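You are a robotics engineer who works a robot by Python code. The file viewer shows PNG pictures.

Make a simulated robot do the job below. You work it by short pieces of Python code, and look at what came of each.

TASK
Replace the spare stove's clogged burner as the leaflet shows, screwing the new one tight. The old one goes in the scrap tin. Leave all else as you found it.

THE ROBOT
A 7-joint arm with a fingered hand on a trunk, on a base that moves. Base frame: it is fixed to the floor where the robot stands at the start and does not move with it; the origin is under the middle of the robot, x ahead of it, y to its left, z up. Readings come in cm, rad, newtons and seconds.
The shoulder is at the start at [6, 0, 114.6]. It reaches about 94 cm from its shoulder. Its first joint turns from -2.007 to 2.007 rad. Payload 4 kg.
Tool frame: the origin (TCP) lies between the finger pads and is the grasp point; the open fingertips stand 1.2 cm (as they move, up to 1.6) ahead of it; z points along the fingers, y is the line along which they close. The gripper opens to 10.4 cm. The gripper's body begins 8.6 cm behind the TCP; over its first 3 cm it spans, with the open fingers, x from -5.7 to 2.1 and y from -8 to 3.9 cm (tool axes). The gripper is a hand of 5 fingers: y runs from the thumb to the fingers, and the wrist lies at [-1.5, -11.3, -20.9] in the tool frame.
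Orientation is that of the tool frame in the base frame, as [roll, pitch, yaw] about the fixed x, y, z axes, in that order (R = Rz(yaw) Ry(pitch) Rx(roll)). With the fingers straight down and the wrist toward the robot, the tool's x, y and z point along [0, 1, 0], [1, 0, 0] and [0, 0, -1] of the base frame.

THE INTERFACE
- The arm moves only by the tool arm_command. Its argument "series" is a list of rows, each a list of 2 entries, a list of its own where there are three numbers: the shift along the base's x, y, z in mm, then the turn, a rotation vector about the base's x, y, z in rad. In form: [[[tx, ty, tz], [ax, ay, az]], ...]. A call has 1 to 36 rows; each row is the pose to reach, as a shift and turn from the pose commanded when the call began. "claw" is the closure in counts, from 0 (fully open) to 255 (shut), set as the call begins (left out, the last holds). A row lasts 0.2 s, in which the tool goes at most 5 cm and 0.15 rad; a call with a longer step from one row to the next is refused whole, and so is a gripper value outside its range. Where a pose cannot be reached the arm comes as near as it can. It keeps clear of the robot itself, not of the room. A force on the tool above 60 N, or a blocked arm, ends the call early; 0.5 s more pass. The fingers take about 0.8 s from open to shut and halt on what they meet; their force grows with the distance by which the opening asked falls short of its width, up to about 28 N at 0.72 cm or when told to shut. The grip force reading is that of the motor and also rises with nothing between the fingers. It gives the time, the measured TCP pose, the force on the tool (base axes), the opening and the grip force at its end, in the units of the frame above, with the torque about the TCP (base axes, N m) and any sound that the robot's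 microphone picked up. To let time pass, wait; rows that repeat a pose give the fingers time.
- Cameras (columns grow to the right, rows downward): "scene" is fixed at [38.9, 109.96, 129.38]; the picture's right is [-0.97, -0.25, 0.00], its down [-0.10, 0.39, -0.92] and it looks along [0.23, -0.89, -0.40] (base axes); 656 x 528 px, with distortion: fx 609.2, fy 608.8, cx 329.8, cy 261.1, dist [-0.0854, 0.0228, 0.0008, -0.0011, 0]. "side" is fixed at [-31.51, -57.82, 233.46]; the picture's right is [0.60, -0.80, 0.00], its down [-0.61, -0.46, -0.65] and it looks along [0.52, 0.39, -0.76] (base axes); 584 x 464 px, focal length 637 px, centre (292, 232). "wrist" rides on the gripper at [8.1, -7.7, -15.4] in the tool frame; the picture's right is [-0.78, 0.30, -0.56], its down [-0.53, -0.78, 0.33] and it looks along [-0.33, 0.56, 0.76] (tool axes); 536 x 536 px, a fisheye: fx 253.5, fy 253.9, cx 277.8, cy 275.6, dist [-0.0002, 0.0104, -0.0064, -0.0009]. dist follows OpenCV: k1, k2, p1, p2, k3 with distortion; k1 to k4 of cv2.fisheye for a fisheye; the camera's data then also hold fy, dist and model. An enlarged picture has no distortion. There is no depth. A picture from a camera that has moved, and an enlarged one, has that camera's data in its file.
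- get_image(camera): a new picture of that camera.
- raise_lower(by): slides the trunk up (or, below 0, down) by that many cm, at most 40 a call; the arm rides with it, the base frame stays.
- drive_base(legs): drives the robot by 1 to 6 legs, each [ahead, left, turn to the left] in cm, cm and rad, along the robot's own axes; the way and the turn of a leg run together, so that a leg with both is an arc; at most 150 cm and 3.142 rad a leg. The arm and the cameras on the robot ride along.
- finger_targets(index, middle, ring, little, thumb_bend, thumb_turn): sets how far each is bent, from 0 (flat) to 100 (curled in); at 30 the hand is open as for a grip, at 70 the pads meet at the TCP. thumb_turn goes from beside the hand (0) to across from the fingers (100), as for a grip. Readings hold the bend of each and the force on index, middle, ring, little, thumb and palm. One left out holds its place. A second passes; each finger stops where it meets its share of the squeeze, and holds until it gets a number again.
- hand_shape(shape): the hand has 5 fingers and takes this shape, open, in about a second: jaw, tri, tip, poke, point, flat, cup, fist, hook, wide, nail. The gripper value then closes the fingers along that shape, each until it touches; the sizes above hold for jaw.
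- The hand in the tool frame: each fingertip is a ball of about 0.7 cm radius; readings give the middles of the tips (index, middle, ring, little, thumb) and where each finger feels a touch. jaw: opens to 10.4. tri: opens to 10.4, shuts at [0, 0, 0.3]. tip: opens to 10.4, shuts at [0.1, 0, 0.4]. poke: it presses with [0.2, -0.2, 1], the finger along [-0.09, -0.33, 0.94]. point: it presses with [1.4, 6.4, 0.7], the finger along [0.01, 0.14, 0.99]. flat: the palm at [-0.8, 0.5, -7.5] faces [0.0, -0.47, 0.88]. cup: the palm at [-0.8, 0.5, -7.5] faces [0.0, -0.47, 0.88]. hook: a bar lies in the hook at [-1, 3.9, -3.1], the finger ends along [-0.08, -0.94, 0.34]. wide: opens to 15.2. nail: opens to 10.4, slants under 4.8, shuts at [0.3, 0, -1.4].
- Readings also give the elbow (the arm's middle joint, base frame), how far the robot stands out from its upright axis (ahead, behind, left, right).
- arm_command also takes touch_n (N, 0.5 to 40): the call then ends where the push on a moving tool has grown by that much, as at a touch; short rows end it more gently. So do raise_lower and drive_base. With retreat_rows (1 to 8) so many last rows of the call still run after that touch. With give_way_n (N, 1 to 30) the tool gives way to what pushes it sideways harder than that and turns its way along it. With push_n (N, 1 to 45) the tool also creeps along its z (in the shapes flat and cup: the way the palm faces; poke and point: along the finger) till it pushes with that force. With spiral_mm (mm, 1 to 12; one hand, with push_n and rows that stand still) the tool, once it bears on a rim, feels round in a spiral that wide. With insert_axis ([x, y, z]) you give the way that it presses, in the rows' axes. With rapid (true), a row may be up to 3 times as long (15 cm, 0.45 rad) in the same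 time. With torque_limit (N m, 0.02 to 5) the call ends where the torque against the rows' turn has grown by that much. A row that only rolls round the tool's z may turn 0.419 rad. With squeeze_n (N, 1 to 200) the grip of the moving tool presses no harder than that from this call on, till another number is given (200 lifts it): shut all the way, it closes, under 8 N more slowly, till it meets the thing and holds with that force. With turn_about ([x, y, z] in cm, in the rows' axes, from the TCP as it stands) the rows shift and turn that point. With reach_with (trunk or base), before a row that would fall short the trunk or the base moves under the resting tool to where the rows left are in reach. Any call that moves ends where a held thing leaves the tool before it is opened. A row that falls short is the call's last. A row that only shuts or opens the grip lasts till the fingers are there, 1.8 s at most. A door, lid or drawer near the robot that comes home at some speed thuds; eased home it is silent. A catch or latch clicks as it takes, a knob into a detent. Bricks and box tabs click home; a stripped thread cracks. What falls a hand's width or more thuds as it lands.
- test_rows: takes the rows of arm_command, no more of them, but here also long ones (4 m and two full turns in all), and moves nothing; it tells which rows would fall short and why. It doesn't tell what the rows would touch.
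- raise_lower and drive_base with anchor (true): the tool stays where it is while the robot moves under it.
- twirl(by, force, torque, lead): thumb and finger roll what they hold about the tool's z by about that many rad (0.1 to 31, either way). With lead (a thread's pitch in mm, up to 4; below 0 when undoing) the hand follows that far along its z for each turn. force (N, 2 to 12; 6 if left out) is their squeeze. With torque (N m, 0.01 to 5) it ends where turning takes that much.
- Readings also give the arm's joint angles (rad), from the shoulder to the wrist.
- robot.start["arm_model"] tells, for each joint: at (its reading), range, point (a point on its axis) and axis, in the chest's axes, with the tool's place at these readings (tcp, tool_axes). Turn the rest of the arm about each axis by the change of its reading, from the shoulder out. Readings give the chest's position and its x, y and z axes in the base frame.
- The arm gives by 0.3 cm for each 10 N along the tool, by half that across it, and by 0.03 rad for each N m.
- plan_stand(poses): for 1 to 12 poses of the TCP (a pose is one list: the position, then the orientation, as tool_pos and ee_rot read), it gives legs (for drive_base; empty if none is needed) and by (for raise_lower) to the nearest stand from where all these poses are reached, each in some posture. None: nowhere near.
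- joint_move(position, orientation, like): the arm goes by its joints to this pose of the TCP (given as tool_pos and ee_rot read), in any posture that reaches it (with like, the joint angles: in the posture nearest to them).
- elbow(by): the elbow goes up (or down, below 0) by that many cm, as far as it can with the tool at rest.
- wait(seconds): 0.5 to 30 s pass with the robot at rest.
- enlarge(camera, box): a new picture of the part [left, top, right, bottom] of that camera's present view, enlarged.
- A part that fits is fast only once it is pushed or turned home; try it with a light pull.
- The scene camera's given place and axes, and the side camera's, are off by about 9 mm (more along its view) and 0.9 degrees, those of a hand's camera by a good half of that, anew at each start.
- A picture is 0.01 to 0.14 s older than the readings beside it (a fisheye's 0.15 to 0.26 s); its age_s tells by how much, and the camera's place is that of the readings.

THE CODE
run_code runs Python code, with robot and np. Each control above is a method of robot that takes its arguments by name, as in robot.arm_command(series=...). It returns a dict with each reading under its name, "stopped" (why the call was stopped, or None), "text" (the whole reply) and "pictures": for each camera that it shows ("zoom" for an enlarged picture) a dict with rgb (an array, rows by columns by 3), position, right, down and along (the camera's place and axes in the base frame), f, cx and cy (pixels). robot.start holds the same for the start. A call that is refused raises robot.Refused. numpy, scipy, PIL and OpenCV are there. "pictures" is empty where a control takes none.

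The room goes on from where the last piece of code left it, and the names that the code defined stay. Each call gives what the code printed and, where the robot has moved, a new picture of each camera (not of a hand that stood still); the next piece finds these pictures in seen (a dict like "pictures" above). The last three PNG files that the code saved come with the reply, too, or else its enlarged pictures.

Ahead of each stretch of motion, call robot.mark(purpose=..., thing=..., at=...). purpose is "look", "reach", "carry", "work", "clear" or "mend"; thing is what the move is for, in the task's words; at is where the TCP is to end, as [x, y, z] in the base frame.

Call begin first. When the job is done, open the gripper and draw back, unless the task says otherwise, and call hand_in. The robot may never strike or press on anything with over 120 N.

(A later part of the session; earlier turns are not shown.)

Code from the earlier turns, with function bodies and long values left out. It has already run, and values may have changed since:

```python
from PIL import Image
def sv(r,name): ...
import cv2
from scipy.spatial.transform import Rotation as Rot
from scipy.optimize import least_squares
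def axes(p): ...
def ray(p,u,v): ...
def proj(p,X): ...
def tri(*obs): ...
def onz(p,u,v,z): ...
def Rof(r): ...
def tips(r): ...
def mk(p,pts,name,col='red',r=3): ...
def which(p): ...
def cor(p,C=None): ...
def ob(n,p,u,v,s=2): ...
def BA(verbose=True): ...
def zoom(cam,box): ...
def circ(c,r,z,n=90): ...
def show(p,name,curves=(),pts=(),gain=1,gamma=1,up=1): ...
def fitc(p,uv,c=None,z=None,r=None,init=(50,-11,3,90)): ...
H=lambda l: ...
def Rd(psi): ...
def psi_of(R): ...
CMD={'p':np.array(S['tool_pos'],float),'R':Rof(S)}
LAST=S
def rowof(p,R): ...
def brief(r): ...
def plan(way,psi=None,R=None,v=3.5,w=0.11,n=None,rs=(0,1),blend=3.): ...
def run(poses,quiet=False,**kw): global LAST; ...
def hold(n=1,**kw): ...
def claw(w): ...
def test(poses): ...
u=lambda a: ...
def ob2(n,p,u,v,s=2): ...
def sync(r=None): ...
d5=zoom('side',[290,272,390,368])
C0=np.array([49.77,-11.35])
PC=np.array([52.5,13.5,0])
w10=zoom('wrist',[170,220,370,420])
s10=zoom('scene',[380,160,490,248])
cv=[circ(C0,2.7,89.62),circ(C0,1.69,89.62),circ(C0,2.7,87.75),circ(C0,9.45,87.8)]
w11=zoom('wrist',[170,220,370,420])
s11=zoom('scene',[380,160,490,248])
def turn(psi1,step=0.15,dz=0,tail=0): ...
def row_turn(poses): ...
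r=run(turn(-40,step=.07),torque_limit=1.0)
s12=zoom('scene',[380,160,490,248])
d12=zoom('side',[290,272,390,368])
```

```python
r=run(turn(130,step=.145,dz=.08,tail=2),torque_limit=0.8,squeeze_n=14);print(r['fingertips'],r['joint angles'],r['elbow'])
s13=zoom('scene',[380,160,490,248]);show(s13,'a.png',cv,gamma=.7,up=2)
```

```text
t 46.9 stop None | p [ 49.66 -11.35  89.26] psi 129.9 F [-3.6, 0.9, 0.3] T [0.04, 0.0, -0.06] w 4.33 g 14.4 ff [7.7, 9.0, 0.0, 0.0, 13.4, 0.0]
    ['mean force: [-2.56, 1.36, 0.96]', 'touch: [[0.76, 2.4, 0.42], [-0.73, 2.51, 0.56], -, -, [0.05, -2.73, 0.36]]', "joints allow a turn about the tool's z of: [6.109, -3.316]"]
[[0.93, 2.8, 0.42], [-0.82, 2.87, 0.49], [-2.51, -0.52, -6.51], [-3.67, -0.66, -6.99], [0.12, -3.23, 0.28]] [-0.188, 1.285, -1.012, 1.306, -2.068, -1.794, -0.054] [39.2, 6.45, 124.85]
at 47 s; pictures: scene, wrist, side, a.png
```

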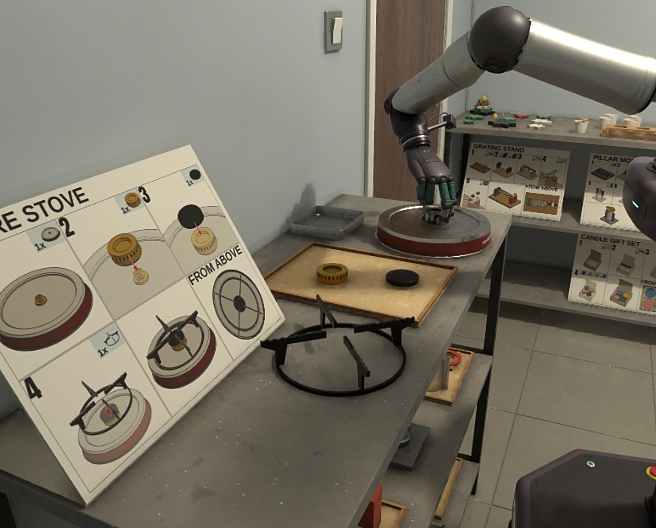

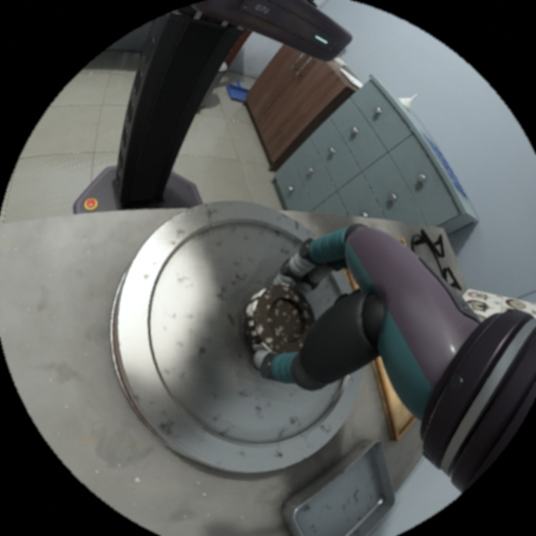

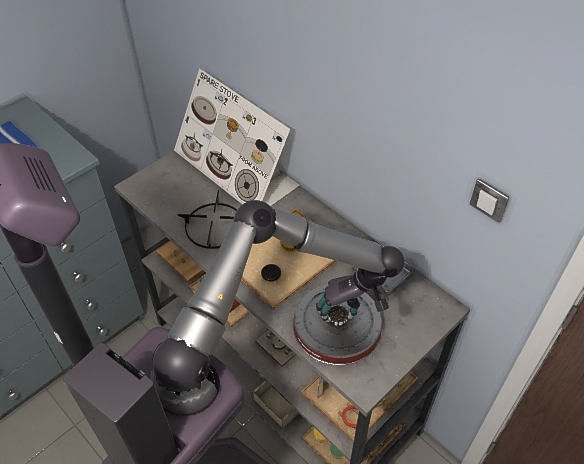

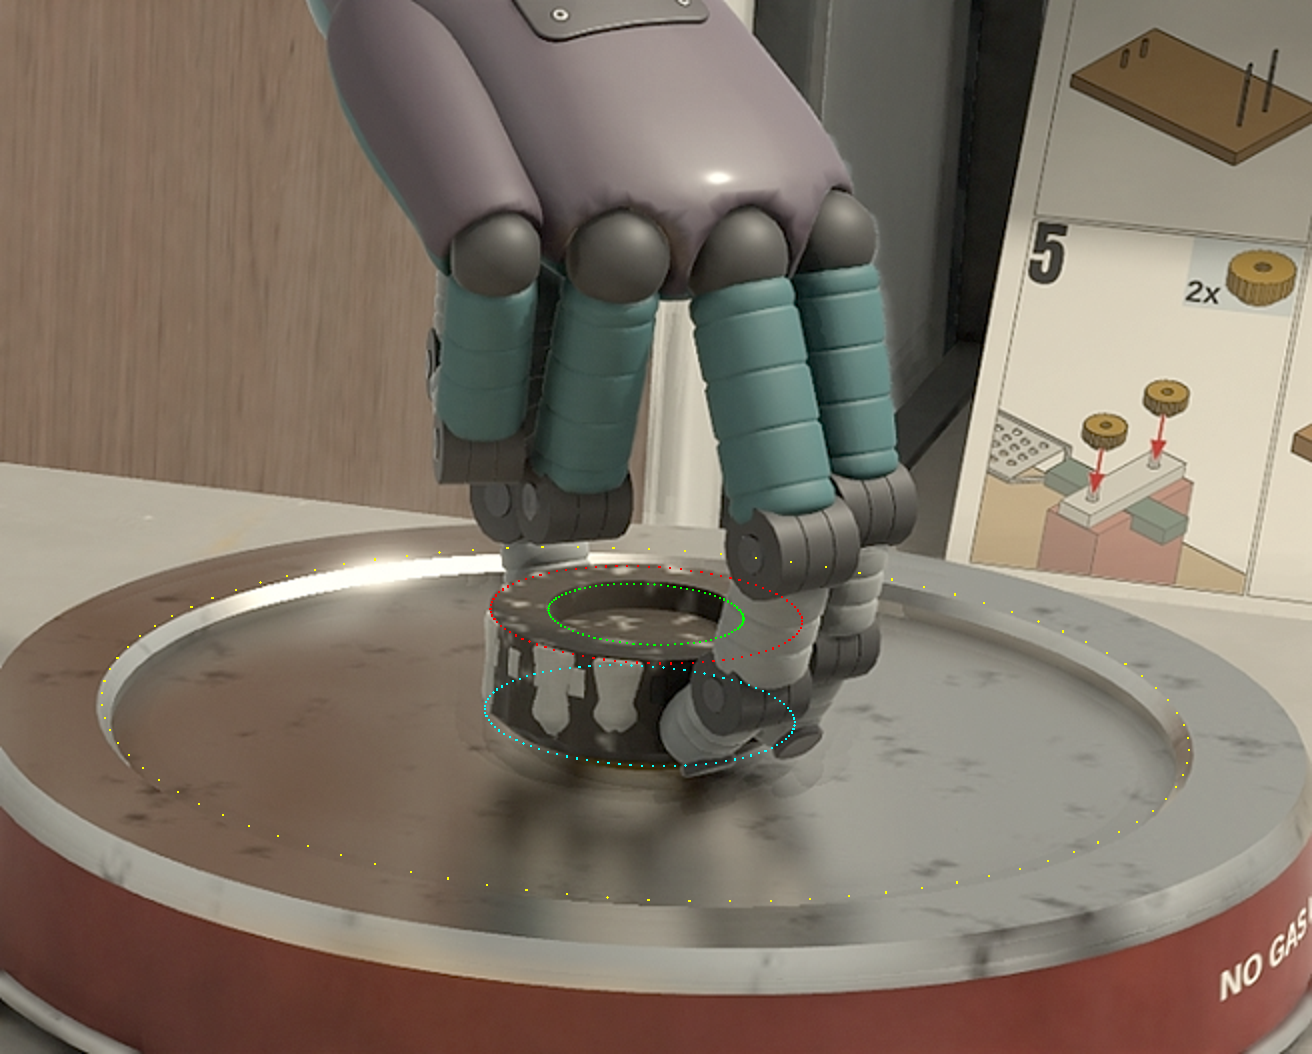

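```python
def run(poses,quiet=False,**kw):
    global LAST
    r=robot.arm_command(series=row_turn(poses),**kw);LAST=r
    if r['stopped'] or kw.get('push_n') or kw.get('give_way_n'): CMD['p']=np.array(r['tool_pos'],float);CMD['R']=Rof(r)
    else: CMD['p'],CMD['R']=np.array(poses[-1][0],float),poses[-1][1]
    if not quiet: brief(r)
    return r
def here(): return [(CMD['p'].copy(),CMD['R'].copy())]
def swing(psi1,p,step=.3,w=7.2):
    # open, then roll back round the burner to the next grip
    first=here();p0=CMD['p'].copy()
    ps=turn(psi1,step=step)
    ps=[(np.array(p,float),R) for _,R in ps]
    return run(first+ps,claw=claw(w))
AX=np.array([49.75,-11.35]);ZG=89.25
r=swing(-90,np.r_[AX,ZG])
r=run(here()+turn(130,step=.145,dz=.3,tail=2),claw=255,squeeze_n=14,torque_limit=.8);print(r['fingertips'],r['joint angles'])
s14=zoom('scene',[380,160,490,248]);show(s14,'a.png',cv,gamma=.7,up=2)
```

```text
t 51.3 stop None | p [ 49.51 -11.26  89.2 ] psi -89.9 F [-0.4, 0.5, 0.4] T [0.02, 0.03, 0.01] w 7.23 g 0.1 ff [0.0, 0.0, 0.0, 0.0, 0.0, 0.1]
    ["joints allow a turn about the tool's z of: [2.269, -6.283]"]
t 59.1 stop None | p [ 49.63 -11.2   89.3 ] psi 130.0 F [-0.6, -0.3, -3.8] T [-0.02, 0.0, -0.08] w 4.49 g 14.1 ff [6.8, 6.5, 0.0, 0.0, 13.0, 0.0]
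    ['mean force: [-0.99, -0.28, -3.77]', 'touch: [[0.69, 2.47, 0.48], [-0.81, 2.46, 0.44], -, -, [-0.06, -2.67, 0.31]]', "joints allow a turn about the tool's z of: [6.109, -3.316]"]
[[0.92, 2.91, 0.41], [-0.82, 3.05, 0.4], [-2.41, -0.42, -6.56], [-3.74, -0.49, -7.08], [-0.02, -3.27, 0.31]] [-0.188, 1.265, -0.995, 1.312, -2.091, -1.778, -0.049]
at 59 s; pictures: scene, wrist, side, a.png
```

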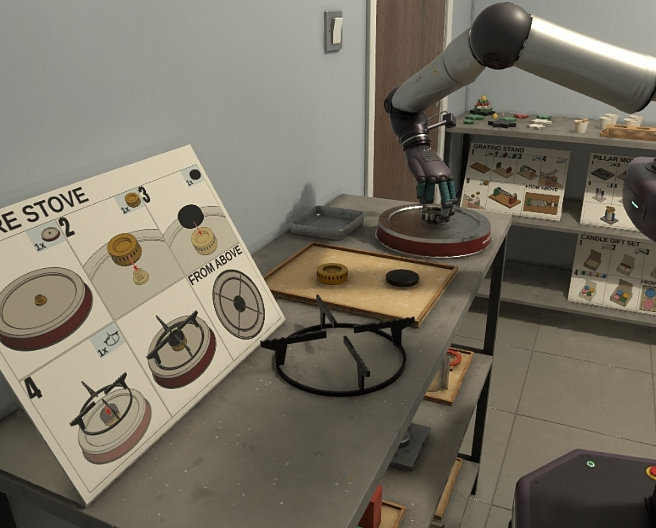

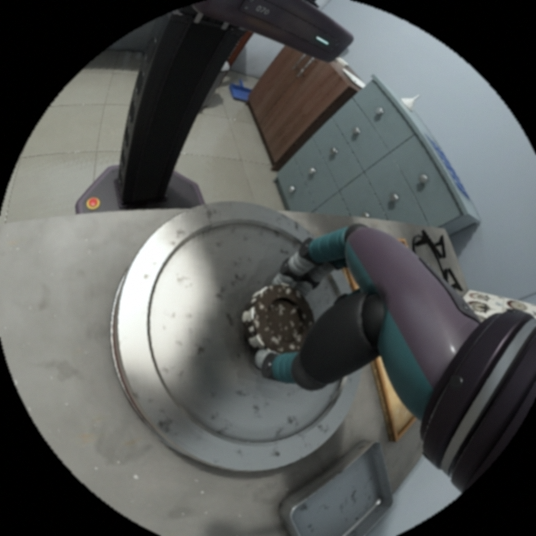

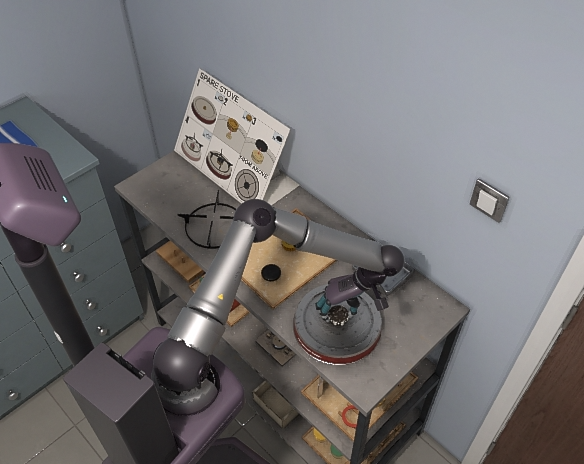

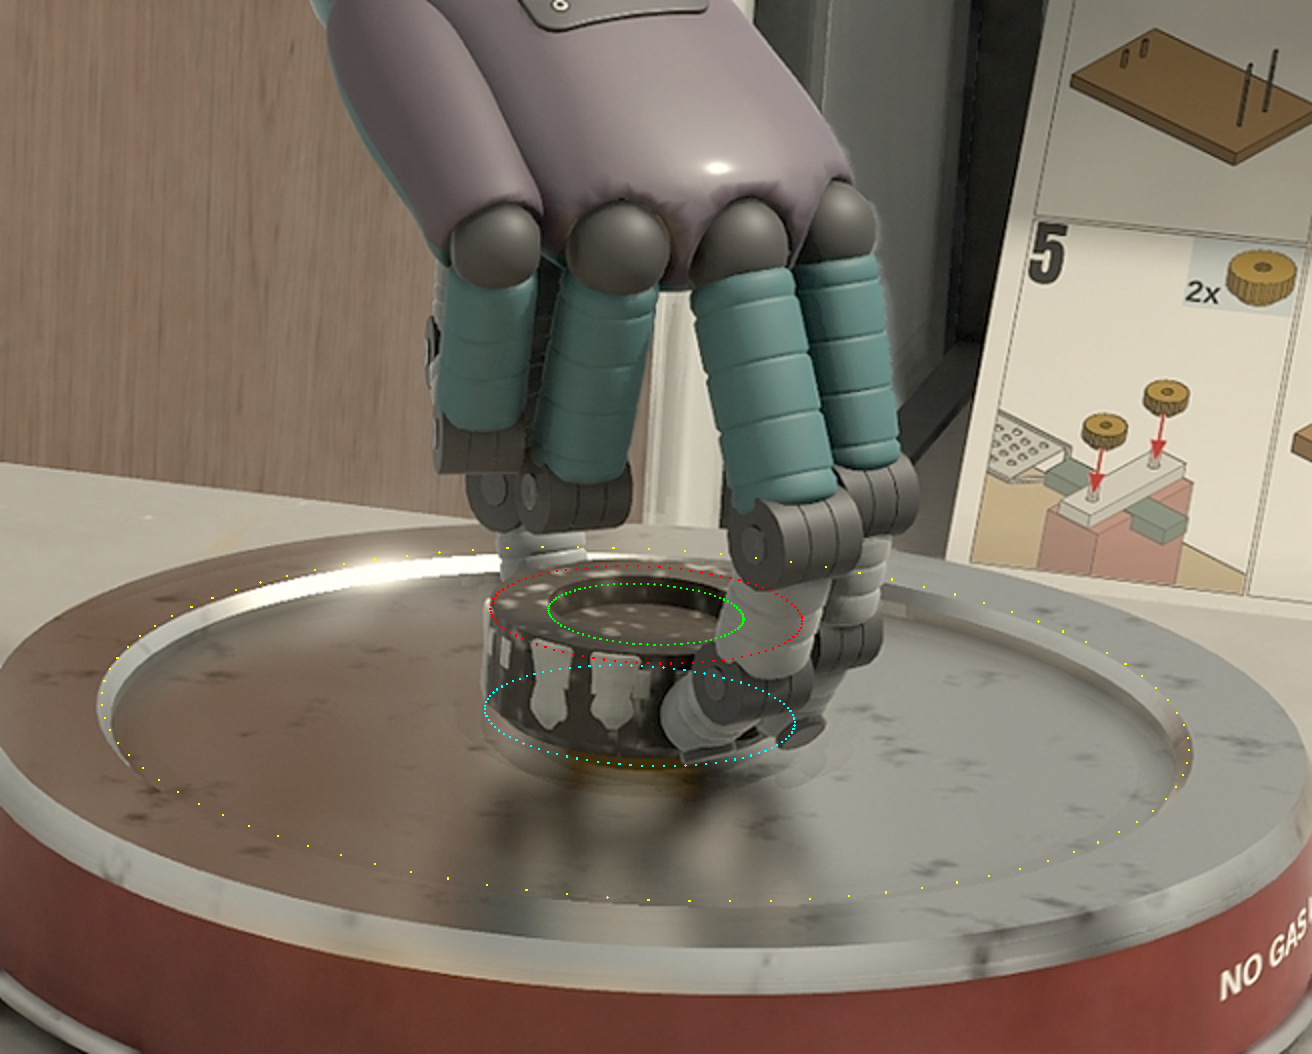

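```python
ZG=89.35
r=swing(-90,np.r_[AX,ZG])
r=run(here()+turn(130,step=.145,dz=.32,tail=2),claw=255,squeeze_n=14,torque_limit=.8);print(r['fingertips'],r['joint angles'])
s15=zoom('scene',[380,160,490,248]);show(s15,'a.png',cv,gamma=.7,up=2)
```

```text
t 63.6 stop None | p [ 49.6  -11.28  89.27] psi -90.0 F [0.4, -0.3, 0.0] T [0.02, -0.05, -0.02] w 7.28 g 0.0 ff [0.1, 0.1, 0.0, 0.0, 0.0, 0.0]
    ["joints allow a turn about the tool's z of: [2.269, -6.283]"]
t 71.4 stop None | p [ 49.74 -11.31  89.52] psi 130.1 F [0.1, 2.8, -4.5] T [0.01, -0.02, -0.03] w 4.42 g 13.4 ff [7.0, 8.1, 0.1, 0.1, 12.0, 0.0]
    ['mean force: [-0.79, 2.53, -3.71]', 'touch: [[0.82, 2.64, 0.41], [-0.68, 2.45, 0.39], -, -, [0.09, -2.57, 0.29]]', "joints allow a turn about the tool's z of: [6.109, -3.316]"]
[[0.82, 3.0, 0.39], [-0.83, 2.87, 0.39], [-2.46, -0.52, -6.52], [-3.71, -0.49, -7.0], [0.05, -3.07, 0.32]] [-0.173, 1.246, -0.967, 1.309, -2.114, -1.77, -0.04]
at 71 s; pictures: scene, wrist, side, a.png
```

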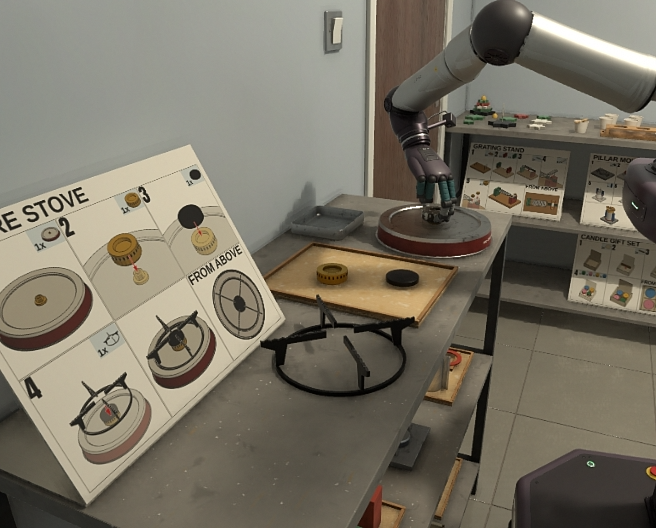

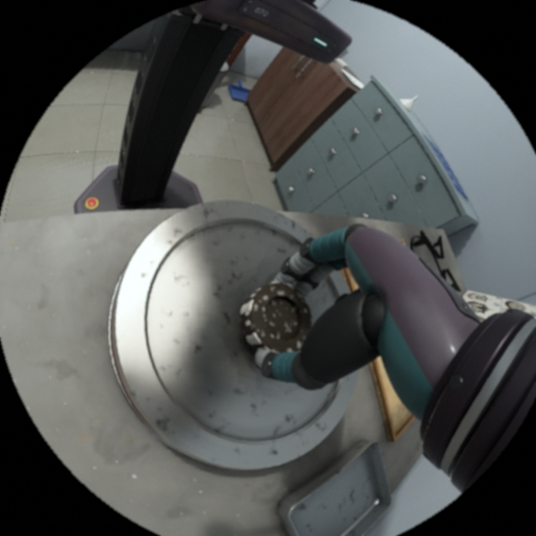

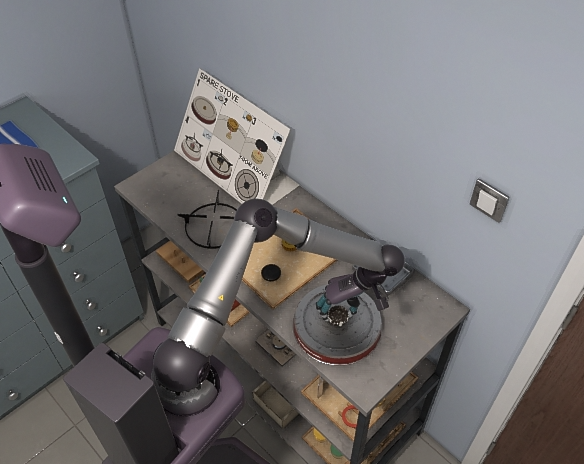

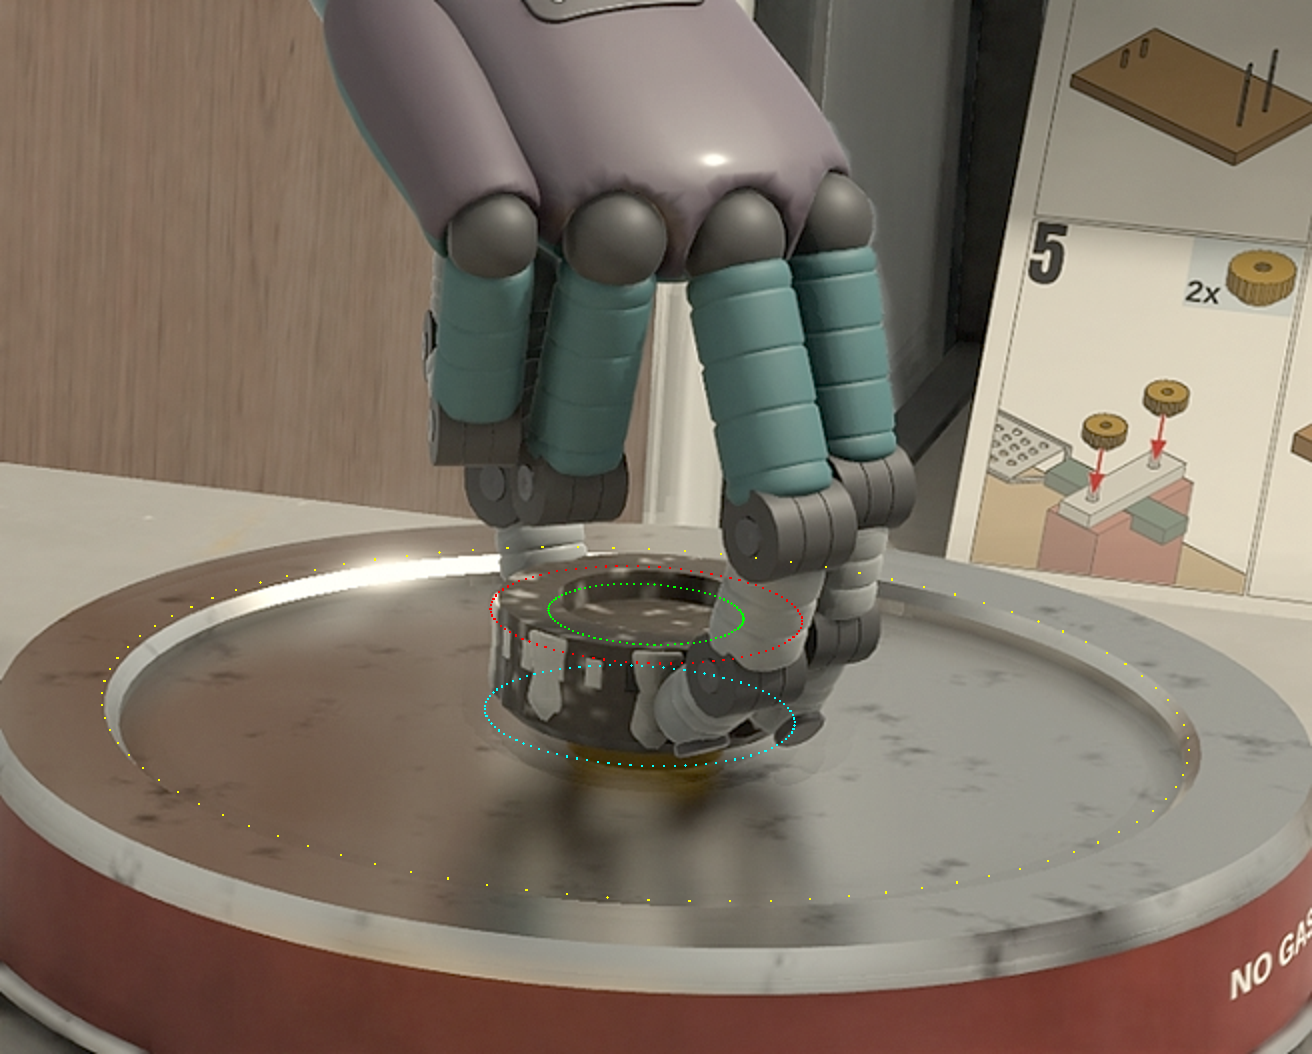

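```python
def rect(p,c,z,half=13,res=.05):
    n=int(2*half/res);g=(np.arange(n)-n/2+.5)*res
    X,Y=np.meshgrid(c[0]+g,c[1]-g);uv=proj(cor(p),np.c_[X.ravel(),Y.ravel(),np.full(X.size,z)]).astype(np.float32)
    im=cv2.remap(p['rgb'],uv[:,0].reshape(n,n),uv[:,1].reshape(n,n),cv2.INTER_LINEAR)
    return im,X-c[0],Y-c[1]
def hp(im):
    g=cv2.cvtColor(im,cv2.COLOR_RGB2GRAY).astype(np.float32);g=np.log(g+10)
    return cv2.GaussianBlur(g,(0,0),1.5)-cv2.GaussianBlur(g,(0,0),8)
def stove(p=None,save=None):
    p=p or zoom('side',[290,272,390,368])
    a,X,Y=rect(d5,C0,87.8);b,_,_=rect(p,C0,87.8)
    A,B=hp(a),hp(b);Rr=np.hypot(X,Y);m=(Rr>5.5)&(Rr<11.8)
    from scipy.ndimage import map_coordinates
    xs,ys=X[m][::5],Y[m][::5];av=A[m][::5];n=A.shape[0]
    def f(x):
        c,s=np.cos(x[2]),np.sin(x[2]);x2=c*xs-s*ys+x[0];y2=s*xs+c*ys+x[1]
        return map_coordinates(B,[n/2-.5-y2/.05,n/2-.5+x2/.05],order=1)-av
    best=None
    for th in np.radians(np.arange(-12,12.1,2))+STV[2]:
        s=least_squares(f,[STV[0],STV[1],th],loss='cauchy',f_scale=.02,x_scale=[1,1,.1],diff_step=None,max_nfev=25)
        if best is None or s.cost<best.cost: best=s
    STV[:]=best.x
    if save: Image.fromarray(np.hstack([a,b])).save(save)
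    print('stove shift',best.x[:2],'turn deg %.1f'%np.degrees(best.x[2]),'centre',C0+best.x[:2]);return C0+best.x[:2]
STV=np.zeros(3)
stove(d12);c=stove(save='a.png')
```

```text
stove shift [0.01 0.01] turn deg 0.0 centre [ 49.78 -11.34]
stove shift [-0.13 -0.03] turn deg 0.4 centre [ 49.64 -11.38]
at 71 s; pictures: a.png
```

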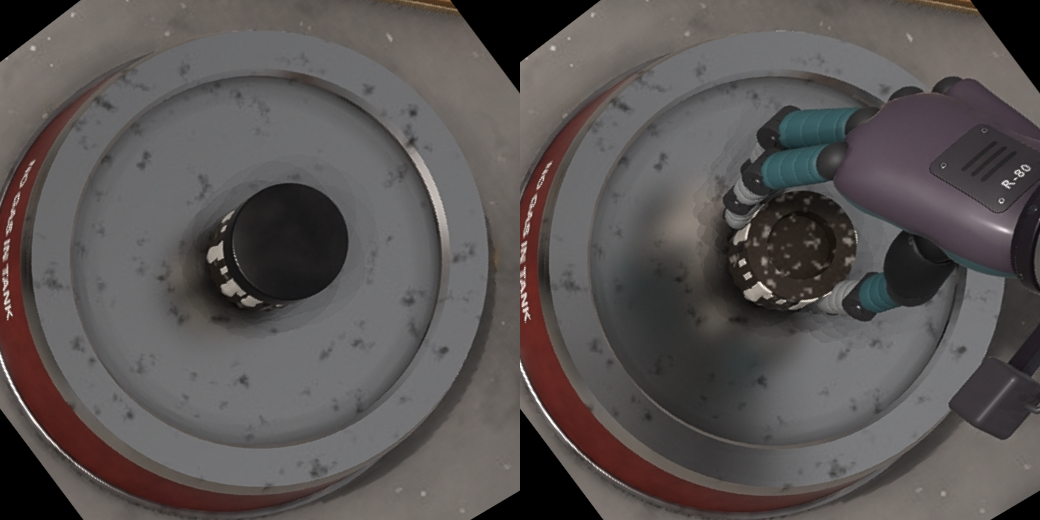

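```python
AX=np.array([49.68,-11.42]);ZG=89.45
r=swing(-90,np.r_[AX,ZG])
r=run(here()+turn(130,step=.145,dz=.28,tail=2),claw=255,squeeze_n=12,torque_limit=.8);print(r['fingertips'])
s16=zoom('scene',[380,160,490,248]);show(s16,'a.png',cv,gamma=.7,up=2);c=stove()
```

```text
t 77.2 stop None | p [ 49.43 -11.25  89.38] psi -89.9 F [0.4, -0.1, -0.1] T [-0.03, -0.01, 0.01] w 7.38 g 0.0 ff [0.0, 0.1, 0.0, 0.0, 0.1, 0.0]
    ["joints allow a turn about the tool's z of: [2.443, -6.283]"]
t 84.5 stop None | p [ 49.67 -11.22  89.54] psi 130.1 F [0.5, 1.1, -6.0] T [0.0, 0.01, -0.07] w 4.34 g 12.3 ff [4.9, 6.6, 0.1, 0.0, 11.0, 0.1]
    ['mean force: [0.43, 0.49, -5.92]', 'touch: [[0.79, 2.55, 0.42], [-0.82, 2.43, 0.55], -, -, [-0.06, -2.63, 0.34]]', "joints allow a turn about the tool's z of: [6.283, -3.316]"]
[[0.95, 2.9, 0.41], [-0.92, 2.88, 0.51], [-2.49, -0.43, -6.49], [-3.69, -0.45, -6.95], [-0.06, -3.2, 0.41]]
stove shift [-0.13 -0.03] turn deg 0.3 centre [ 49.64 -11.38]
at 85 s; pictures: scene, wrist, side, a.png
```

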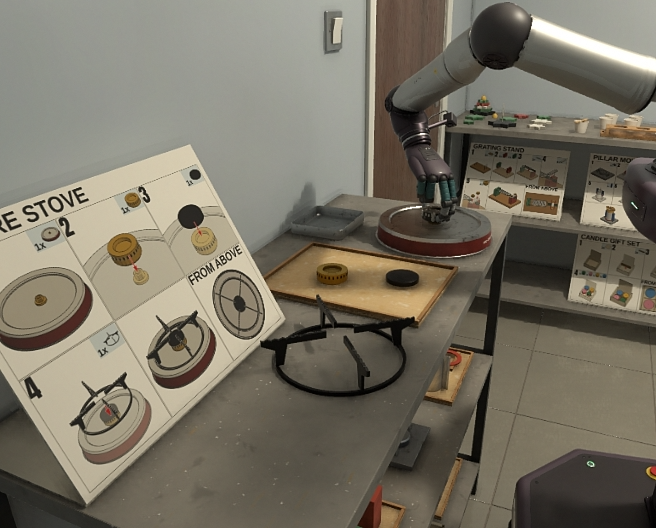

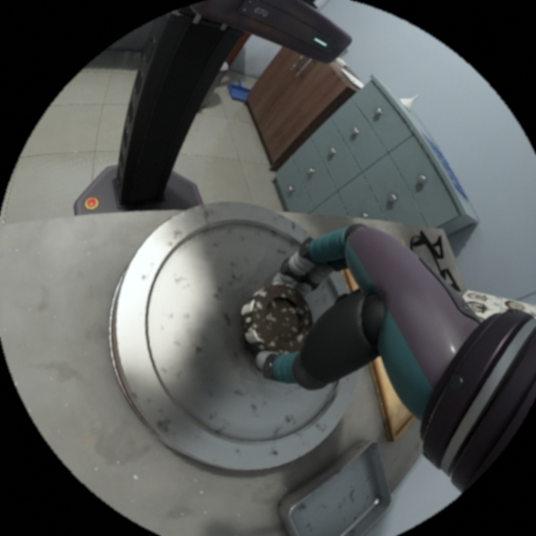

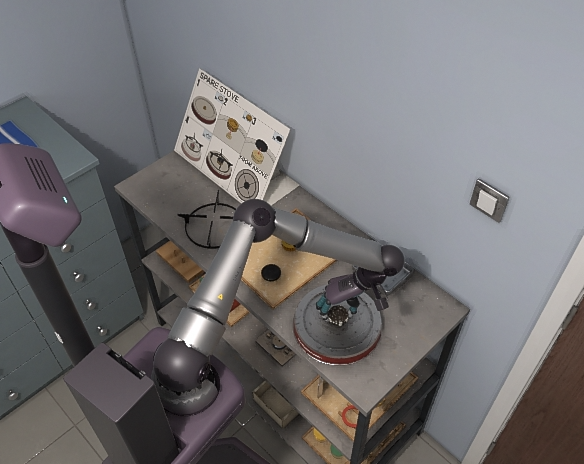

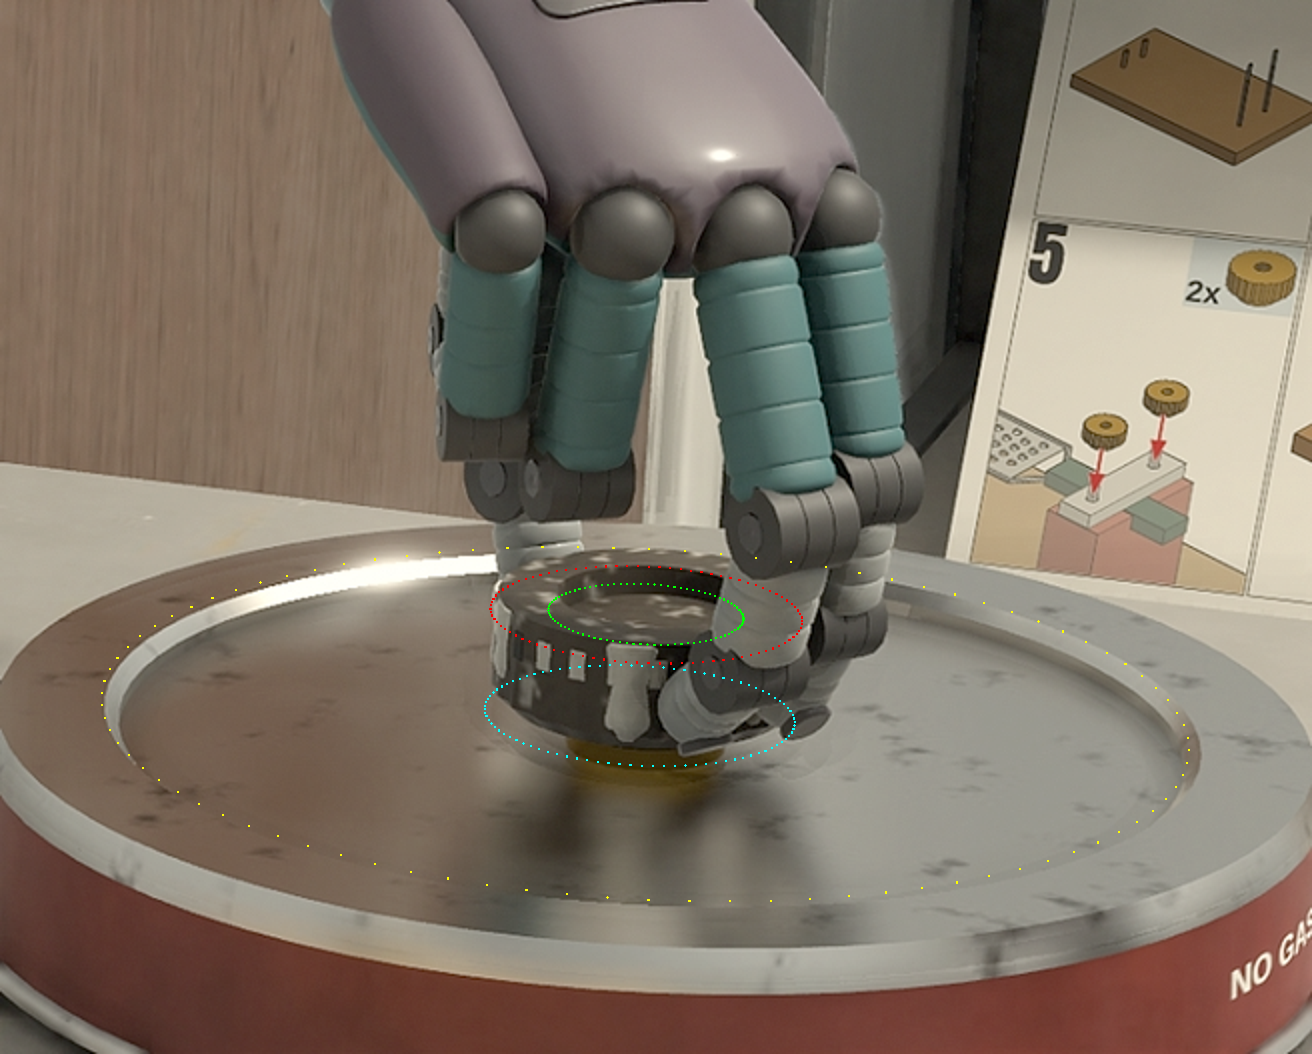

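```python
ZG=89.55
r=swing(-90,np.r_[AX,ZG])
r=run(here()+turn(130,step=.145,dz=.23,tail=2),claw=255,squeeze_n=12,torque_limit=.8);print(r['fingertips'])
s16=zoom('scene',[380,160,490,248]);show(s16,'a.png',cv,gamma=.7);c=stove()
```

```text
t 89.9 stop None | p [ 49.6  -11.32  89.4 ] psi -90.1 F [-0.9, 0.2, 0.5] T [-0.03, -0.03, 0.03] w 7.44 g 0.1 ff [0.0, 0.1, 0.0, 0.1, 0.1, 0.0]
    ["joints allow a turn about the tool's z of: [2.269, -6.283]"]
t 97.7 stop None | p [ 49.5  -11.24  89.75] psi 130.2 F [-3.3, 2.3, -1.6] T [0.01, 0.07, -0.02] w 4.33 g 12.1 ff [7.0, 7.5, 0.0, 0.0, 10.3, 0.0]
    ['mean force: [-2.86, 1.97, -1.36]', 'touch: [[0.68, 2.49, 0.4], [-0.82, 2.44, 0.43], -, -, [0.06, -2.66, 0.25]]', "joints allow a turn about the tool's z of: [6.109, -3.316]"]
[[0.9, 2.94, 0.36], [-0.9, 2.96, 0.37], [-2.49, -0.35, -6.54], [-3.79, -0.57, -7.05], [0.06, -3.24, 0.37]]
stove shift [-0.11 -0.04] turn deg 0.4 centre [ 49.66 -11.39]
at 98 s; pictures: scene, wrist, side, a.png
```

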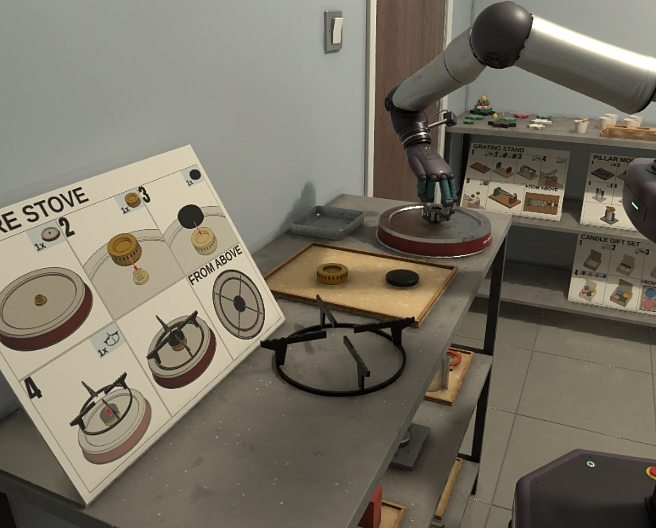

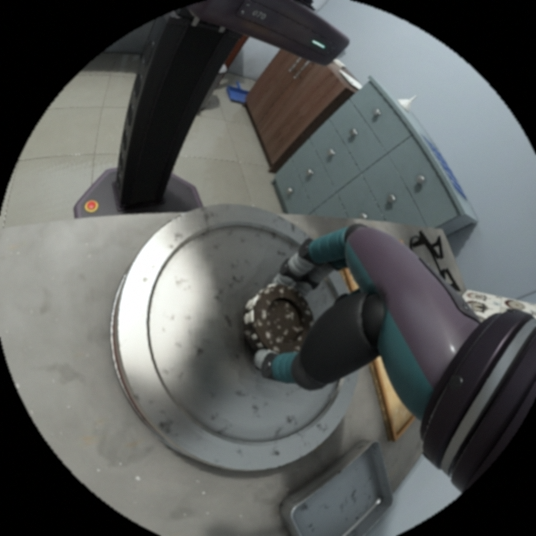

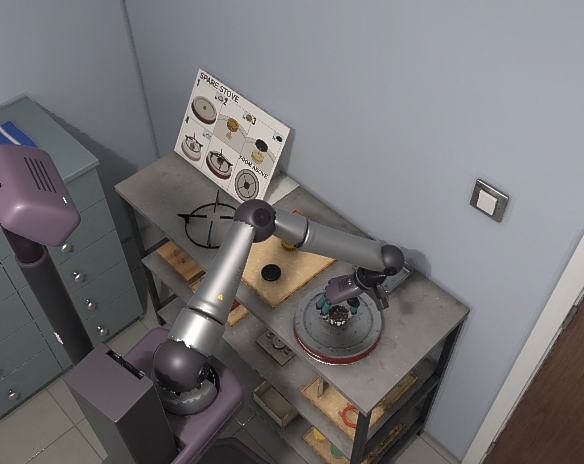

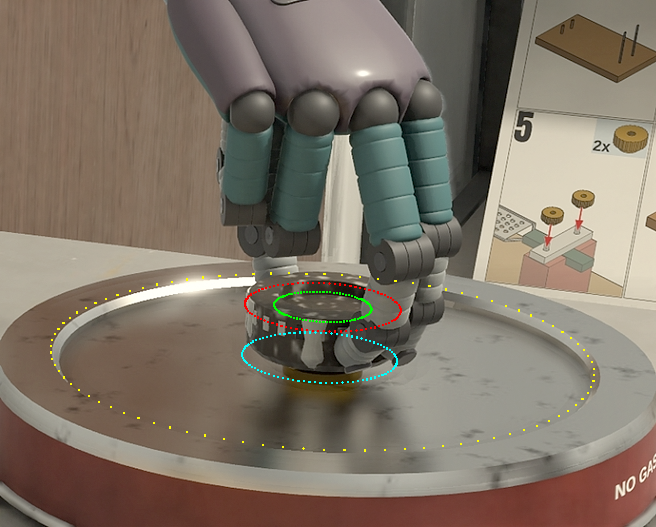

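```python
p0=CMD['p'].copy();R0=CMD['R'].copy()
r=run([(p0+[0,0,z],R0) for z in (.08,.16,.26,.38,.55,.8,1.1,1.5)],touch_n=4);print(r['fingertips'])
s16=zoom('scene',[380,160,490,248]);show(s16,'a.png',cv,gamma=.7,up=2);c=stove()
```

```text
t 99.1 stop stopped in row 4: the force on the tool changed by as much as was asked; the commanded pose now lies on the row's line, as far along as the tool got | p [ 49.5  -11.22  89.73] psi 130.3 F [-2.1, -0.2, -0.3] T [0.02, 0.02, 0.01] w 4.29 g 11.8 ff [7.1, 6.7, 0.0, 0.0, 11.6, 0.0]
    ['touch: [[0.75, 2.44, 0.41], [-0.76, 2.46, 0.44], -, -, [-0.01, -2.61, 0.33]]', "joints allow a turn about the tool's z of: [6.109, -3.316]", "stopped in row 4: the force on the tool changed by as much as was asked; the commanded pose now lies on the row's line, as far along as the tool got"]
[[0.9, 2.77, 0.48], [-0.9, 2.96, 0.37], [-2.49, -0.35, -6.54], [-3.79, -0.57, -7.05], [0.06, -3.24, 0.37]]
stove shift [-0.09 -0.05] turn deg 0.4 centre [ 49.68 -11.4 ]
at 99 s; pictures: scene, wrist, side, a.png
```

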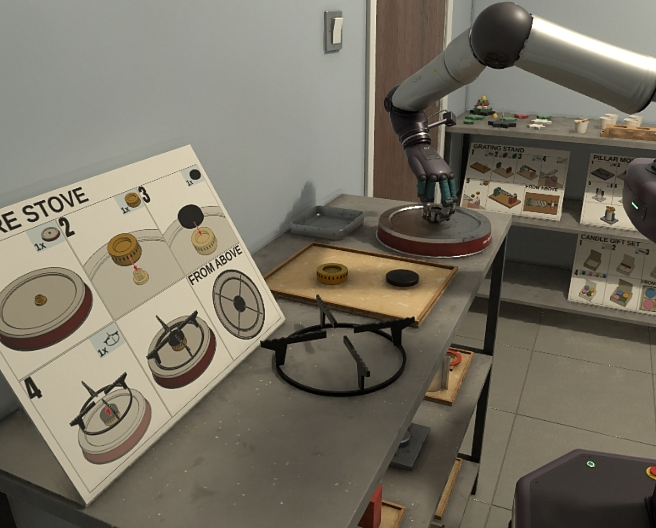

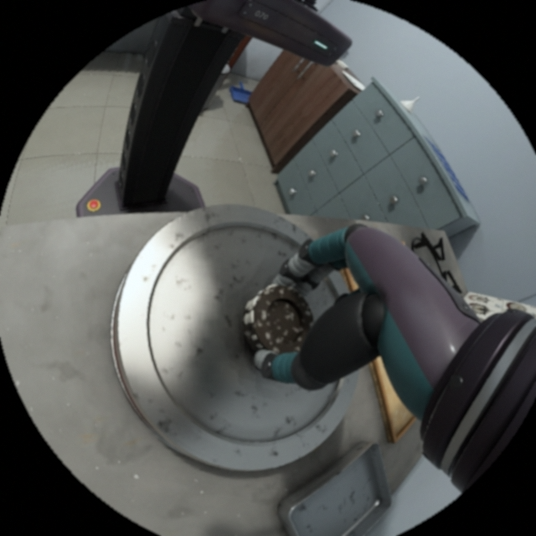

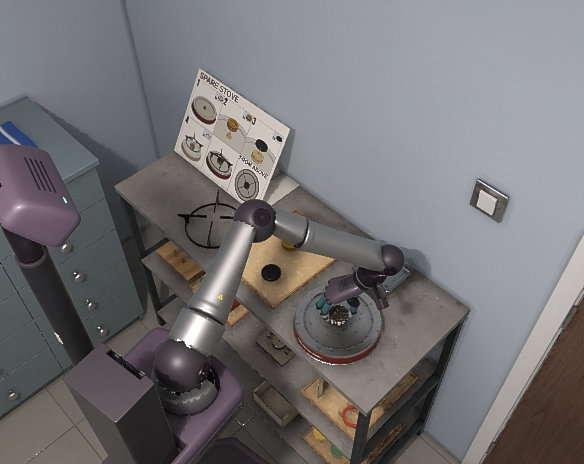

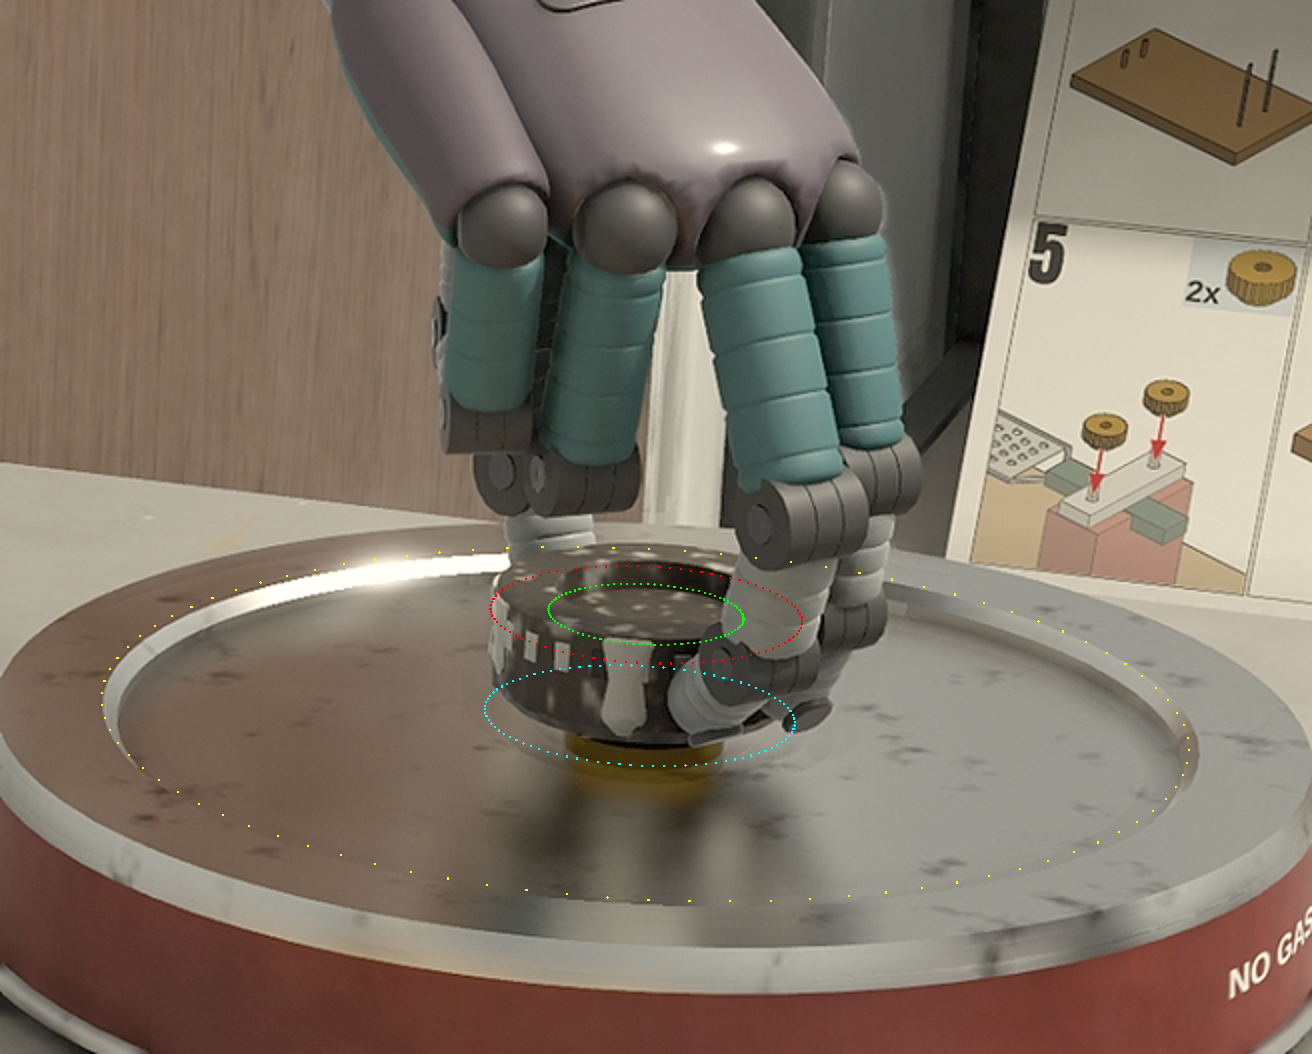

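```python
CMD['p']=np.r_[AX,89.78];CMD['R']=Rd(130)
AX=np.array([49.70,-11.42]);ZG=89.65
r=swing(-90,np.r_[AX,ZG])
r=run(here()+turn(130,step=.145,dz=.32,tail=2),claw=255,squeeze_n=12,torque_limit=.8);print(r['fingertips'])
s16=zoom('scene',[380,160,490,248]);show(s16,'a.png',cv,gamma=.7);c=stove()
```

```text
t 103.4 stop None | p [ 49.56 -11.36  89.62] psi -89.9 F [0.6, -0.1, 0.8] T [0.04, 0.01, -0.02] w 6.97 g 0.0 ff [0.1, 0.0, 0.0, 0.0, 0.0, 0.0]
    ["joints allow a turn about the tool's z of: [2.269, -6.283]"]
t 110.5 stop None | p [ 49.52 -11.39  89.94] psi 129.9 F [-0.3, -0.1, -1.3] T [-0.01, -0.02, -0.03] w 4.64 g 12.2 ff [5.9, 5.7, 0.0, 0.1, 11.2, 0.1]
    ['mean force: [-0.25, 0.05, -1.8]', 'touch: [[0.77, 2.54, 0.4], [-0.71, 2.61, 0.44], -, -, [0.02, -2.67, 0.3]]', "joints allow a turn about the tool's z of: [6.283, -3.316]"]
[[0.88, 3.08, 0.46], [-1.0, 3.09, 0.39], [-2.55, -0.43, -6.59], [-3.62, -0.66, -7.09], [0.1, -3.08, 0.32]]
stove shift [-0.09 -0.05] turn deg 0.4 centre [ 49.68 -11.4 ]
at 111 s; pictures: scene, wrist, side, a.png
```

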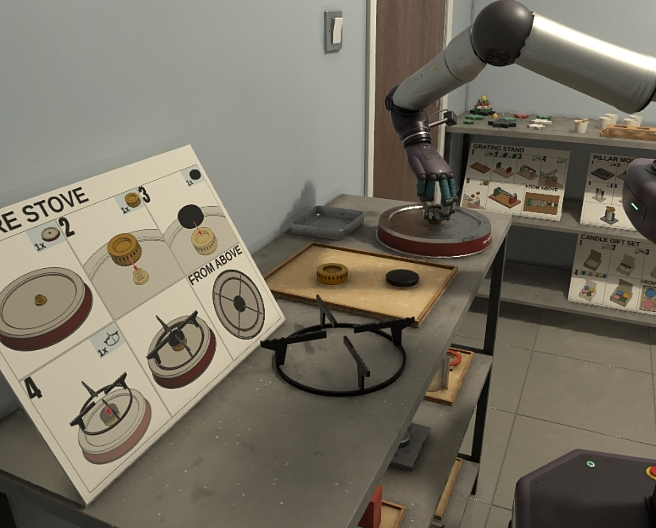

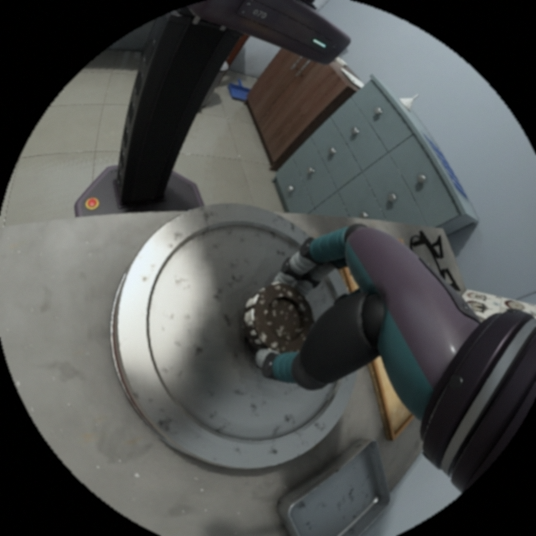

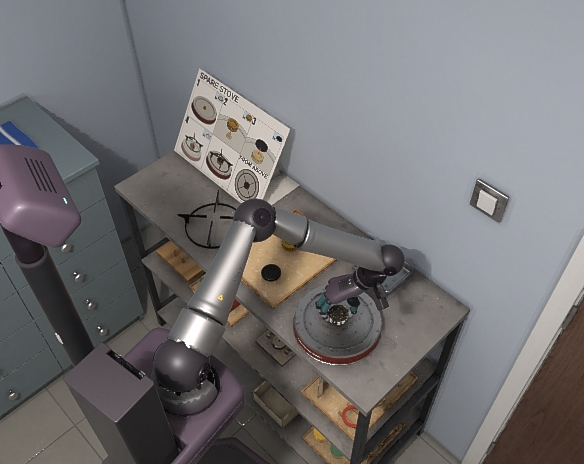

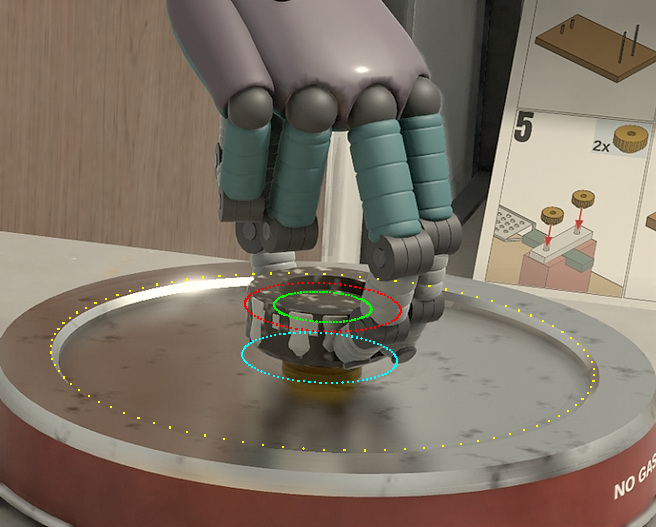

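```python
robot.mark(purpose='carry',thing='old burner',at=[72.8,-11.4,85.6])
p0=CMD['p'].copy();R0=CMD['R'].copy()
r=run([(p0+[0,0,z],R0) for z in (.1,.22,.4,.65,1.0,1.45,1.9,2.35,2.8)],touch_n=4);print(r['fingertips'])
s17=zoom('scene',[380,160,490,248]);show(s17,'a.png',gamma=.7,up=2);c=stove()
```

```text
t 112.8 stop None | p [ 49.53 -11.36  92.65] psi 130.1 F [-0.9, 0.7, -1.6] T [0.0, -0.02, -0.01] w 4.61 g 12.3 ff [6.3, 4.7, 0.0, 0.1, 10.5, 0.0]
    ['touch: [[0.87, 2.57, 0.35], [-0.71, 2.64, 0.42], -, -, [0.1, -2.62, 0.29]]', "joints allow a turn about the tool's z of: [2.967, -3.316]"]
[[0.88, 3.08, 0.46], [-1.0, 3.09, 0.39], [-2.55, -0.43, -6.59], [-3.62, -0.66, -7.09], [0.1, -3.08, 0.32]]
stove shift [-0.09 -0.05] turn deg 0.4 centre [ 49.68 -11.4 ]
at 113 s; pictures: scene, wrist, side, a.png
```

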